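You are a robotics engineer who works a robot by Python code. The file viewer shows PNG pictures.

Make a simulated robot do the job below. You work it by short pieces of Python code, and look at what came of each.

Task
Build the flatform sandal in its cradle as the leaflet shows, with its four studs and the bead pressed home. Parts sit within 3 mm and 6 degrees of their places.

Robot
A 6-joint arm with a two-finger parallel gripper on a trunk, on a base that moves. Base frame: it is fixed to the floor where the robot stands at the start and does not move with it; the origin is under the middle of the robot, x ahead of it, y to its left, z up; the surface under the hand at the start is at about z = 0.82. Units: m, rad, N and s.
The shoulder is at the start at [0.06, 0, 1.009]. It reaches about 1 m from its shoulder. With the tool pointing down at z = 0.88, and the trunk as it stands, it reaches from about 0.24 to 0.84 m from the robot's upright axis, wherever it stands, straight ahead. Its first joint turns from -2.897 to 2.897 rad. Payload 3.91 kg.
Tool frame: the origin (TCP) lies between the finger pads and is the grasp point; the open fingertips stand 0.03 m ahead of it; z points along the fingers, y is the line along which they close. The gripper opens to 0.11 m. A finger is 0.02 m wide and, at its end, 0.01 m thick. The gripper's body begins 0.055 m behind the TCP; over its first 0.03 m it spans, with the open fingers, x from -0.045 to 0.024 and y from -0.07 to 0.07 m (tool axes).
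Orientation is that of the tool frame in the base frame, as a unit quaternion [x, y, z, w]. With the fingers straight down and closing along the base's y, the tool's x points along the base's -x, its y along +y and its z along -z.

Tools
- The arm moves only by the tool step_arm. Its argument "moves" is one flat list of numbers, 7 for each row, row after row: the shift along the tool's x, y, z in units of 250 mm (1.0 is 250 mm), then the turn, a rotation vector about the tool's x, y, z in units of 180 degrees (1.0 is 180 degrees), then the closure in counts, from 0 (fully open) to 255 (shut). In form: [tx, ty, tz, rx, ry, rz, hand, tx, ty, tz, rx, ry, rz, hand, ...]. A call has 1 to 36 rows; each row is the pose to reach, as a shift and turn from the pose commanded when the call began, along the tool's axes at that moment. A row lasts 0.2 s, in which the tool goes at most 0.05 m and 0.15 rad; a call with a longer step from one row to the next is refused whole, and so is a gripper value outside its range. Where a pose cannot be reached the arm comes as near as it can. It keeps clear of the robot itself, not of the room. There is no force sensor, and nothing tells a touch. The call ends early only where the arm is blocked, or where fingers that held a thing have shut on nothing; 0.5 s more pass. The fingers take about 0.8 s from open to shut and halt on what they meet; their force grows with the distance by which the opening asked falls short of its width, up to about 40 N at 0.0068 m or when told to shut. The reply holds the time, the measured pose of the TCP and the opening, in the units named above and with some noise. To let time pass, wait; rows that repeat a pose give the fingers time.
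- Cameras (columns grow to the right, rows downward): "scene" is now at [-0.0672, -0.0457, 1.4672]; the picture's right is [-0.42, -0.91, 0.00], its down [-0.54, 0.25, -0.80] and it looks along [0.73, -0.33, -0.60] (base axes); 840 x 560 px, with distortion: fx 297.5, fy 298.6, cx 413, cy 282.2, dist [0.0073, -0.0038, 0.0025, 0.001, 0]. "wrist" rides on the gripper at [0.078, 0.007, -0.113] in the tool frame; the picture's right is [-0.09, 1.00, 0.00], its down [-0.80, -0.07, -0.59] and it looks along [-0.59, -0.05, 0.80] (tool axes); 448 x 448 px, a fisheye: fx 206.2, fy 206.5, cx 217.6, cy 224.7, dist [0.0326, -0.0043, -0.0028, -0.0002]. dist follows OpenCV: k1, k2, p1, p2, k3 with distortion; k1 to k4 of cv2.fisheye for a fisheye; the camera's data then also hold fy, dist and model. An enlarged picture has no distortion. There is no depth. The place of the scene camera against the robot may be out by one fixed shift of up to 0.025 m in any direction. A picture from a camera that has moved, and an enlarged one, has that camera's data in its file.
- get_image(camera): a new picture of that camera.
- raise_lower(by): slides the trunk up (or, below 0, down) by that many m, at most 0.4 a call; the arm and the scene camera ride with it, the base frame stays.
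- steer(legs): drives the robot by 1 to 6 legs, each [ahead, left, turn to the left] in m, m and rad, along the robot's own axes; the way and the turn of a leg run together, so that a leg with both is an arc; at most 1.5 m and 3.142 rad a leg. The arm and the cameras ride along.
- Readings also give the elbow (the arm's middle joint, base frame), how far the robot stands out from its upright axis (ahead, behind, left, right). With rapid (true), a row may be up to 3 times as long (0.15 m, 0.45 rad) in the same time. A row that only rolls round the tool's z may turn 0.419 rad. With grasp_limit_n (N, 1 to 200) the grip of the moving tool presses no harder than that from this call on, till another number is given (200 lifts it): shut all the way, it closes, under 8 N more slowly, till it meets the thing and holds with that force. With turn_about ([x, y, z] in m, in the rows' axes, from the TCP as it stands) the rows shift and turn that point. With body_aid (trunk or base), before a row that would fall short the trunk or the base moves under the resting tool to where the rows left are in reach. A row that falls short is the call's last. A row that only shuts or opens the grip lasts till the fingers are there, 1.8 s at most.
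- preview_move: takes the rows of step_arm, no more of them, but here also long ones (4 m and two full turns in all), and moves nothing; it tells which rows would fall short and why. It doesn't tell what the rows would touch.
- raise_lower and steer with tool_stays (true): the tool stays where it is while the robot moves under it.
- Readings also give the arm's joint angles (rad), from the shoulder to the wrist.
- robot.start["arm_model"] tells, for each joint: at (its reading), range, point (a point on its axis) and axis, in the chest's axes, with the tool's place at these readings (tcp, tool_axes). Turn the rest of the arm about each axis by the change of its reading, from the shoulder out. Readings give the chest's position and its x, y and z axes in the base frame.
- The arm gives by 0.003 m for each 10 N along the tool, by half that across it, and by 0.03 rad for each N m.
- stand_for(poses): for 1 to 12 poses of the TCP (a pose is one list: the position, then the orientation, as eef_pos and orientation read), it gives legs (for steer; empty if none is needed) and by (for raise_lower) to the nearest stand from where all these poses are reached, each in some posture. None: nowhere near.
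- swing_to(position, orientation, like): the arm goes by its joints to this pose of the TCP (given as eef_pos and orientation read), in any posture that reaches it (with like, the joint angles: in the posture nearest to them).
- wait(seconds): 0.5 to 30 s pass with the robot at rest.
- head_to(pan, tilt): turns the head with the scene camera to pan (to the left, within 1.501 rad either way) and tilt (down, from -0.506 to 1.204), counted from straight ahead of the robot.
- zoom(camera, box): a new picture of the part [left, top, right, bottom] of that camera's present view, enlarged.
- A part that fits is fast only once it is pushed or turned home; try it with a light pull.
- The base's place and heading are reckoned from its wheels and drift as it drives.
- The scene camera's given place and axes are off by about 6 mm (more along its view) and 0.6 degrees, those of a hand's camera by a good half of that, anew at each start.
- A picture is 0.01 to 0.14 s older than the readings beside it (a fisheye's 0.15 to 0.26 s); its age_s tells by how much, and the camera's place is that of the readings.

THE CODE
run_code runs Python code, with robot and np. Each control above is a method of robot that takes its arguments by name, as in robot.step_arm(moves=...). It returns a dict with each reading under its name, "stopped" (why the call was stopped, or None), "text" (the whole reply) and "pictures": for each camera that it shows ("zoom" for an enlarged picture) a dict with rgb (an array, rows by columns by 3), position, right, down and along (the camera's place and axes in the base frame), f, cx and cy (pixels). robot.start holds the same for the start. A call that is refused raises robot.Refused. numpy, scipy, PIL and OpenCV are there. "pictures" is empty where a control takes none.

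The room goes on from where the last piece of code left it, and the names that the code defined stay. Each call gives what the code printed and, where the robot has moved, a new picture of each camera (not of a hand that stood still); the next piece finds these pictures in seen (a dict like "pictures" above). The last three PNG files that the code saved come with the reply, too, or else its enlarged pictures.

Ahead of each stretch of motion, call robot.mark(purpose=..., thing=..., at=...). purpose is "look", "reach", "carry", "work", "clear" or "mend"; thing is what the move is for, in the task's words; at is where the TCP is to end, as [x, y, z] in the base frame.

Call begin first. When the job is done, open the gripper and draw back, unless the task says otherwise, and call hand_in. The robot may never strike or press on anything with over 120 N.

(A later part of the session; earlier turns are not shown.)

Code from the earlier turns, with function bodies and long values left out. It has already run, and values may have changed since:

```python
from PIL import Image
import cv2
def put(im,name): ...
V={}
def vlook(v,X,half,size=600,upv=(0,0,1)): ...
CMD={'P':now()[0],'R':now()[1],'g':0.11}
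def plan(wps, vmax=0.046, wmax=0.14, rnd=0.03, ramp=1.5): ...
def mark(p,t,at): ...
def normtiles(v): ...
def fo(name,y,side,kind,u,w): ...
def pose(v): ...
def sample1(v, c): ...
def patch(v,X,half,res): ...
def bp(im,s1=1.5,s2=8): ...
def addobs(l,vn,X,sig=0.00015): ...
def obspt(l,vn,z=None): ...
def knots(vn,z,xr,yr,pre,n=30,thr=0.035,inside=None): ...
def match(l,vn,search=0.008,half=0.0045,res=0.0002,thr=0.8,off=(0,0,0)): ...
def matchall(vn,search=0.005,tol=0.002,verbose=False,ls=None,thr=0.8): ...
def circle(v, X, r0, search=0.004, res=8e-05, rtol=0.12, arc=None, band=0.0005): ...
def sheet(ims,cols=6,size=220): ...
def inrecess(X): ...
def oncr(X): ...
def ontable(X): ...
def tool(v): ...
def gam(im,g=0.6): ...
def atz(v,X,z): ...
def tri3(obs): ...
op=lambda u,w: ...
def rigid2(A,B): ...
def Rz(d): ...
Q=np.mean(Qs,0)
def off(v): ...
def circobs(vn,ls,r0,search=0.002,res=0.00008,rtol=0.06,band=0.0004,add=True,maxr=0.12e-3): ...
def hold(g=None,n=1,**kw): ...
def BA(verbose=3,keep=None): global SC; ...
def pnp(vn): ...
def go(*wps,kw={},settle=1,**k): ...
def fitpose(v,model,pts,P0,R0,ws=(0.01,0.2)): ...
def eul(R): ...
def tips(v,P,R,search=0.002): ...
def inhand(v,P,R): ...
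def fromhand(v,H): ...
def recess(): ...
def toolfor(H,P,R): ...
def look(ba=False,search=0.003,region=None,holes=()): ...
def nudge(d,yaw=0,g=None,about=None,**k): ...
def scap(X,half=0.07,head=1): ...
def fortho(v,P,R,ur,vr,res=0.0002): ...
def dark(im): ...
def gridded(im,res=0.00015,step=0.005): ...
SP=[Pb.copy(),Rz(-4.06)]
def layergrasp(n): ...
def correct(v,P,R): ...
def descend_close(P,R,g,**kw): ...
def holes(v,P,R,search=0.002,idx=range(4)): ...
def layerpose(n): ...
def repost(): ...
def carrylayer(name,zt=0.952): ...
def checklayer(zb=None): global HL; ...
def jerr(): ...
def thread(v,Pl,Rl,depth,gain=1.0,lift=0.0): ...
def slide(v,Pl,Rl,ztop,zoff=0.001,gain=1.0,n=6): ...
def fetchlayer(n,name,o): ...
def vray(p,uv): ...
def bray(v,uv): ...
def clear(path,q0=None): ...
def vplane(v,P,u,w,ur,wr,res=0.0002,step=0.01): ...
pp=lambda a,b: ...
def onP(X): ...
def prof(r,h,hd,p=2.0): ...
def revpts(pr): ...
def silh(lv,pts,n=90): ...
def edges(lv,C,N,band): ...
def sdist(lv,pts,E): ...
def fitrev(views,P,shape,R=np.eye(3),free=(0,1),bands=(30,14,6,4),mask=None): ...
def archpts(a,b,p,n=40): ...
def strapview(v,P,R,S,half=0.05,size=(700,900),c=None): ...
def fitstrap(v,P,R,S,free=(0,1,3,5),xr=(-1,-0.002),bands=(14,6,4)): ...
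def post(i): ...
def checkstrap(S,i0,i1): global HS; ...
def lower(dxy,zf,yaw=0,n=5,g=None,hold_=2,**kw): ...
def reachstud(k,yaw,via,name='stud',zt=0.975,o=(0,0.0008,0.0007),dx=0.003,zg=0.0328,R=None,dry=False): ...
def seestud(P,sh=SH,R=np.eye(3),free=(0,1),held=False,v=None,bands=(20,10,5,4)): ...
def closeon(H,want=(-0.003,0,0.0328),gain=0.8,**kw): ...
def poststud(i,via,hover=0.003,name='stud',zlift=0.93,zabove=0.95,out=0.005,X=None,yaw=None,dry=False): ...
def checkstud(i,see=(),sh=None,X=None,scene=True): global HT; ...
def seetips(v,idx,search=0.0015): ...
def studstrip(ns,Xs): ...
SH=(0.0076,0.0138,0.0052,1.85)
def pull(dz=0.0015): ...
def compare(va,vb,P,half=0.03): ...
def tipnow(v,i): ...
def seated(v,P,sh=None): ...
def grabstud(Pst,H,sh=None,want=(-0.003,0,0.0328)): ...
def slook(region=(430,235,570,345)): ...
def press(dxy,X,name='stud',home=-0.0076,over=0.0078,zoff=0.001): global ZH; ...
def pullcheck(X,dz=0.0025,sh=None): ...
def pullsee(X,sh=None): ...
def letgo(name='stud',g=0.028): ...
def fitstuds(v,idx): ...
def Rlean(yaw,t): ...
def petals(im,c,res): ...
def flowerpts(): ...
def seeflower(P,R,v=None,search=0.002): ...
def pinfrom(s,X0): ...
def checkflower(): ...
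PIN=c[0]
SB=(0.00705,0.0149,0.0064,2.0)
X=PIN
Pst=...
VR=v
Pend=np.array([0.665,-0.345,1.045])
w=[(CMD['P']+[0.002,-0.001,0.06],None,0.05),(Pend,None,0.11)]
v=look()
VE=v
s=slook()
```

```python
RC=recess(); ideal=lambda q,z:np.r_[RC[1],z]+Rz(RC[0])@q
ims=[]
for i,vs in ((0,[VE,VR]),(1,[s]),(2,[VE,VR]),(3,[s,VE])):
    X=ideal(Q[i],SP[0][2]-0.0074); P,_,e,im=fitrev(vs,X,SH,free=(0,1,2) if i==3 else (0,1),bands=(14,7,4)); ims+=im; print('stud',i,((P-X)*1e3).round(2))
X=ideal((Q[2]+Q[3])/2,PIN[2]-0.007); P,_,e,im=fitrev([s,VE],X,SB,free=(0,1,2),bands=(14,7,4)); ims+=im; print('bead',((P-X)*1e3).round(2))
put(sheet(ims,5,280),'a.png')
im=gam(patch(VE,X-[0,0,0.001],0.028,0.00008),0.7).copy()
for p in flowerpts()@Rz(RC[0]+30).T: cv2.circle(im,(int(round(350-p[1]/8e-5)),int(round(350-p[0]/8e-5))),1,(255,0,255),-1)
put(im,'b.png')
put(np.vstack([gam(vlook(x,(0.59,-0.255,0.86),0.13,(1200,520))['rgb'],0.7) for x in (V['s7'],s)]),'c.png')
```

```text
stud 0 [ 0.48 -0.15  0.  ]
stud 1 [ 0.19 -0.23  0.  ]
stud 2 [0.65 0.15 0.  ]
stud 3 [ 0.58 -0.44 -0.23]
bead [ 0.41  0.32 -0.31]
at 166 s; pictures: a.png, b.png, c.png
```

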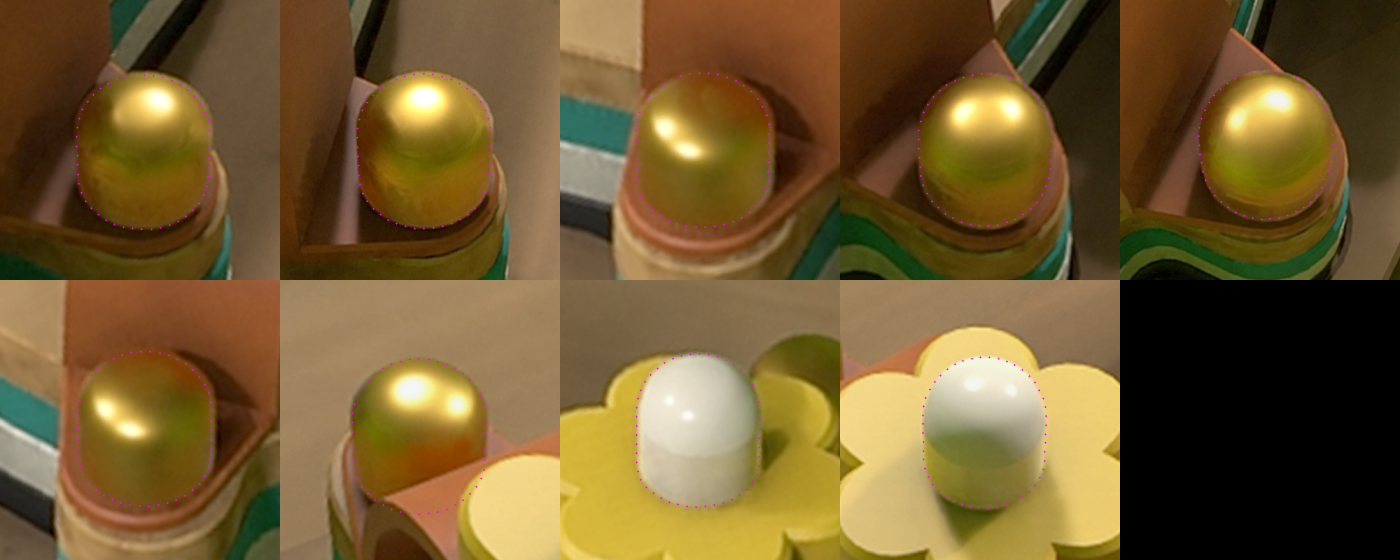

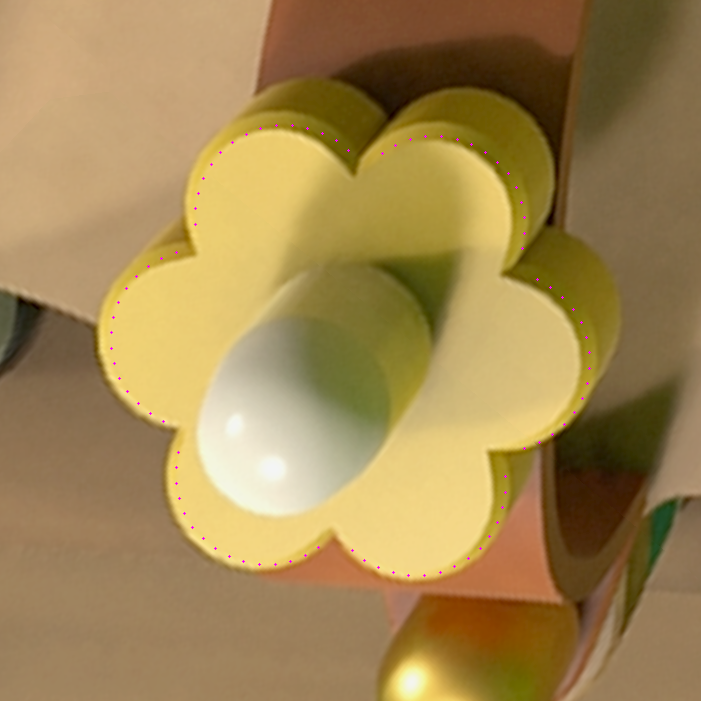

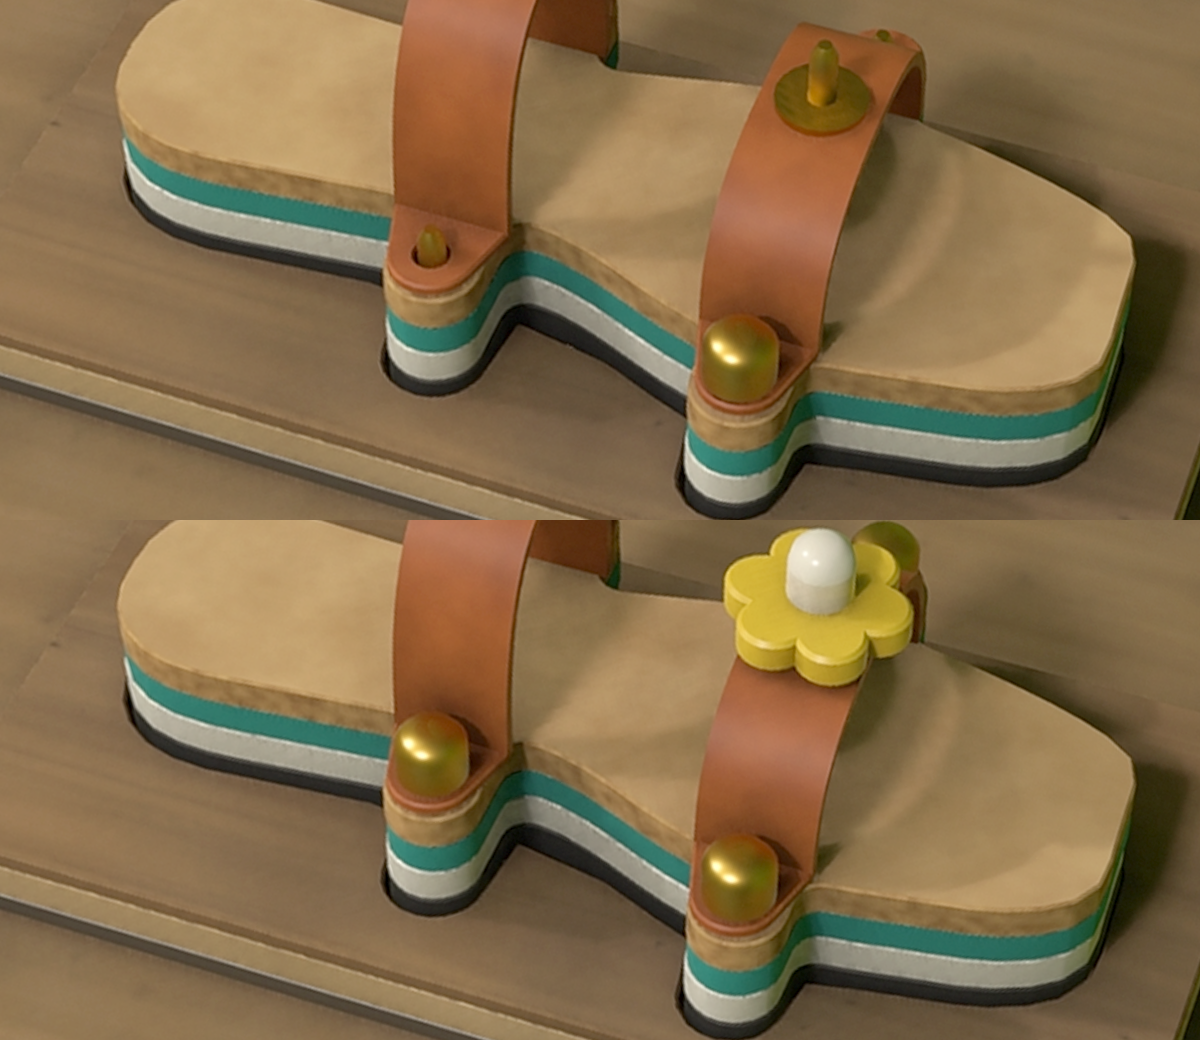

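Request:
hand_in()

```text
Handed in.
```

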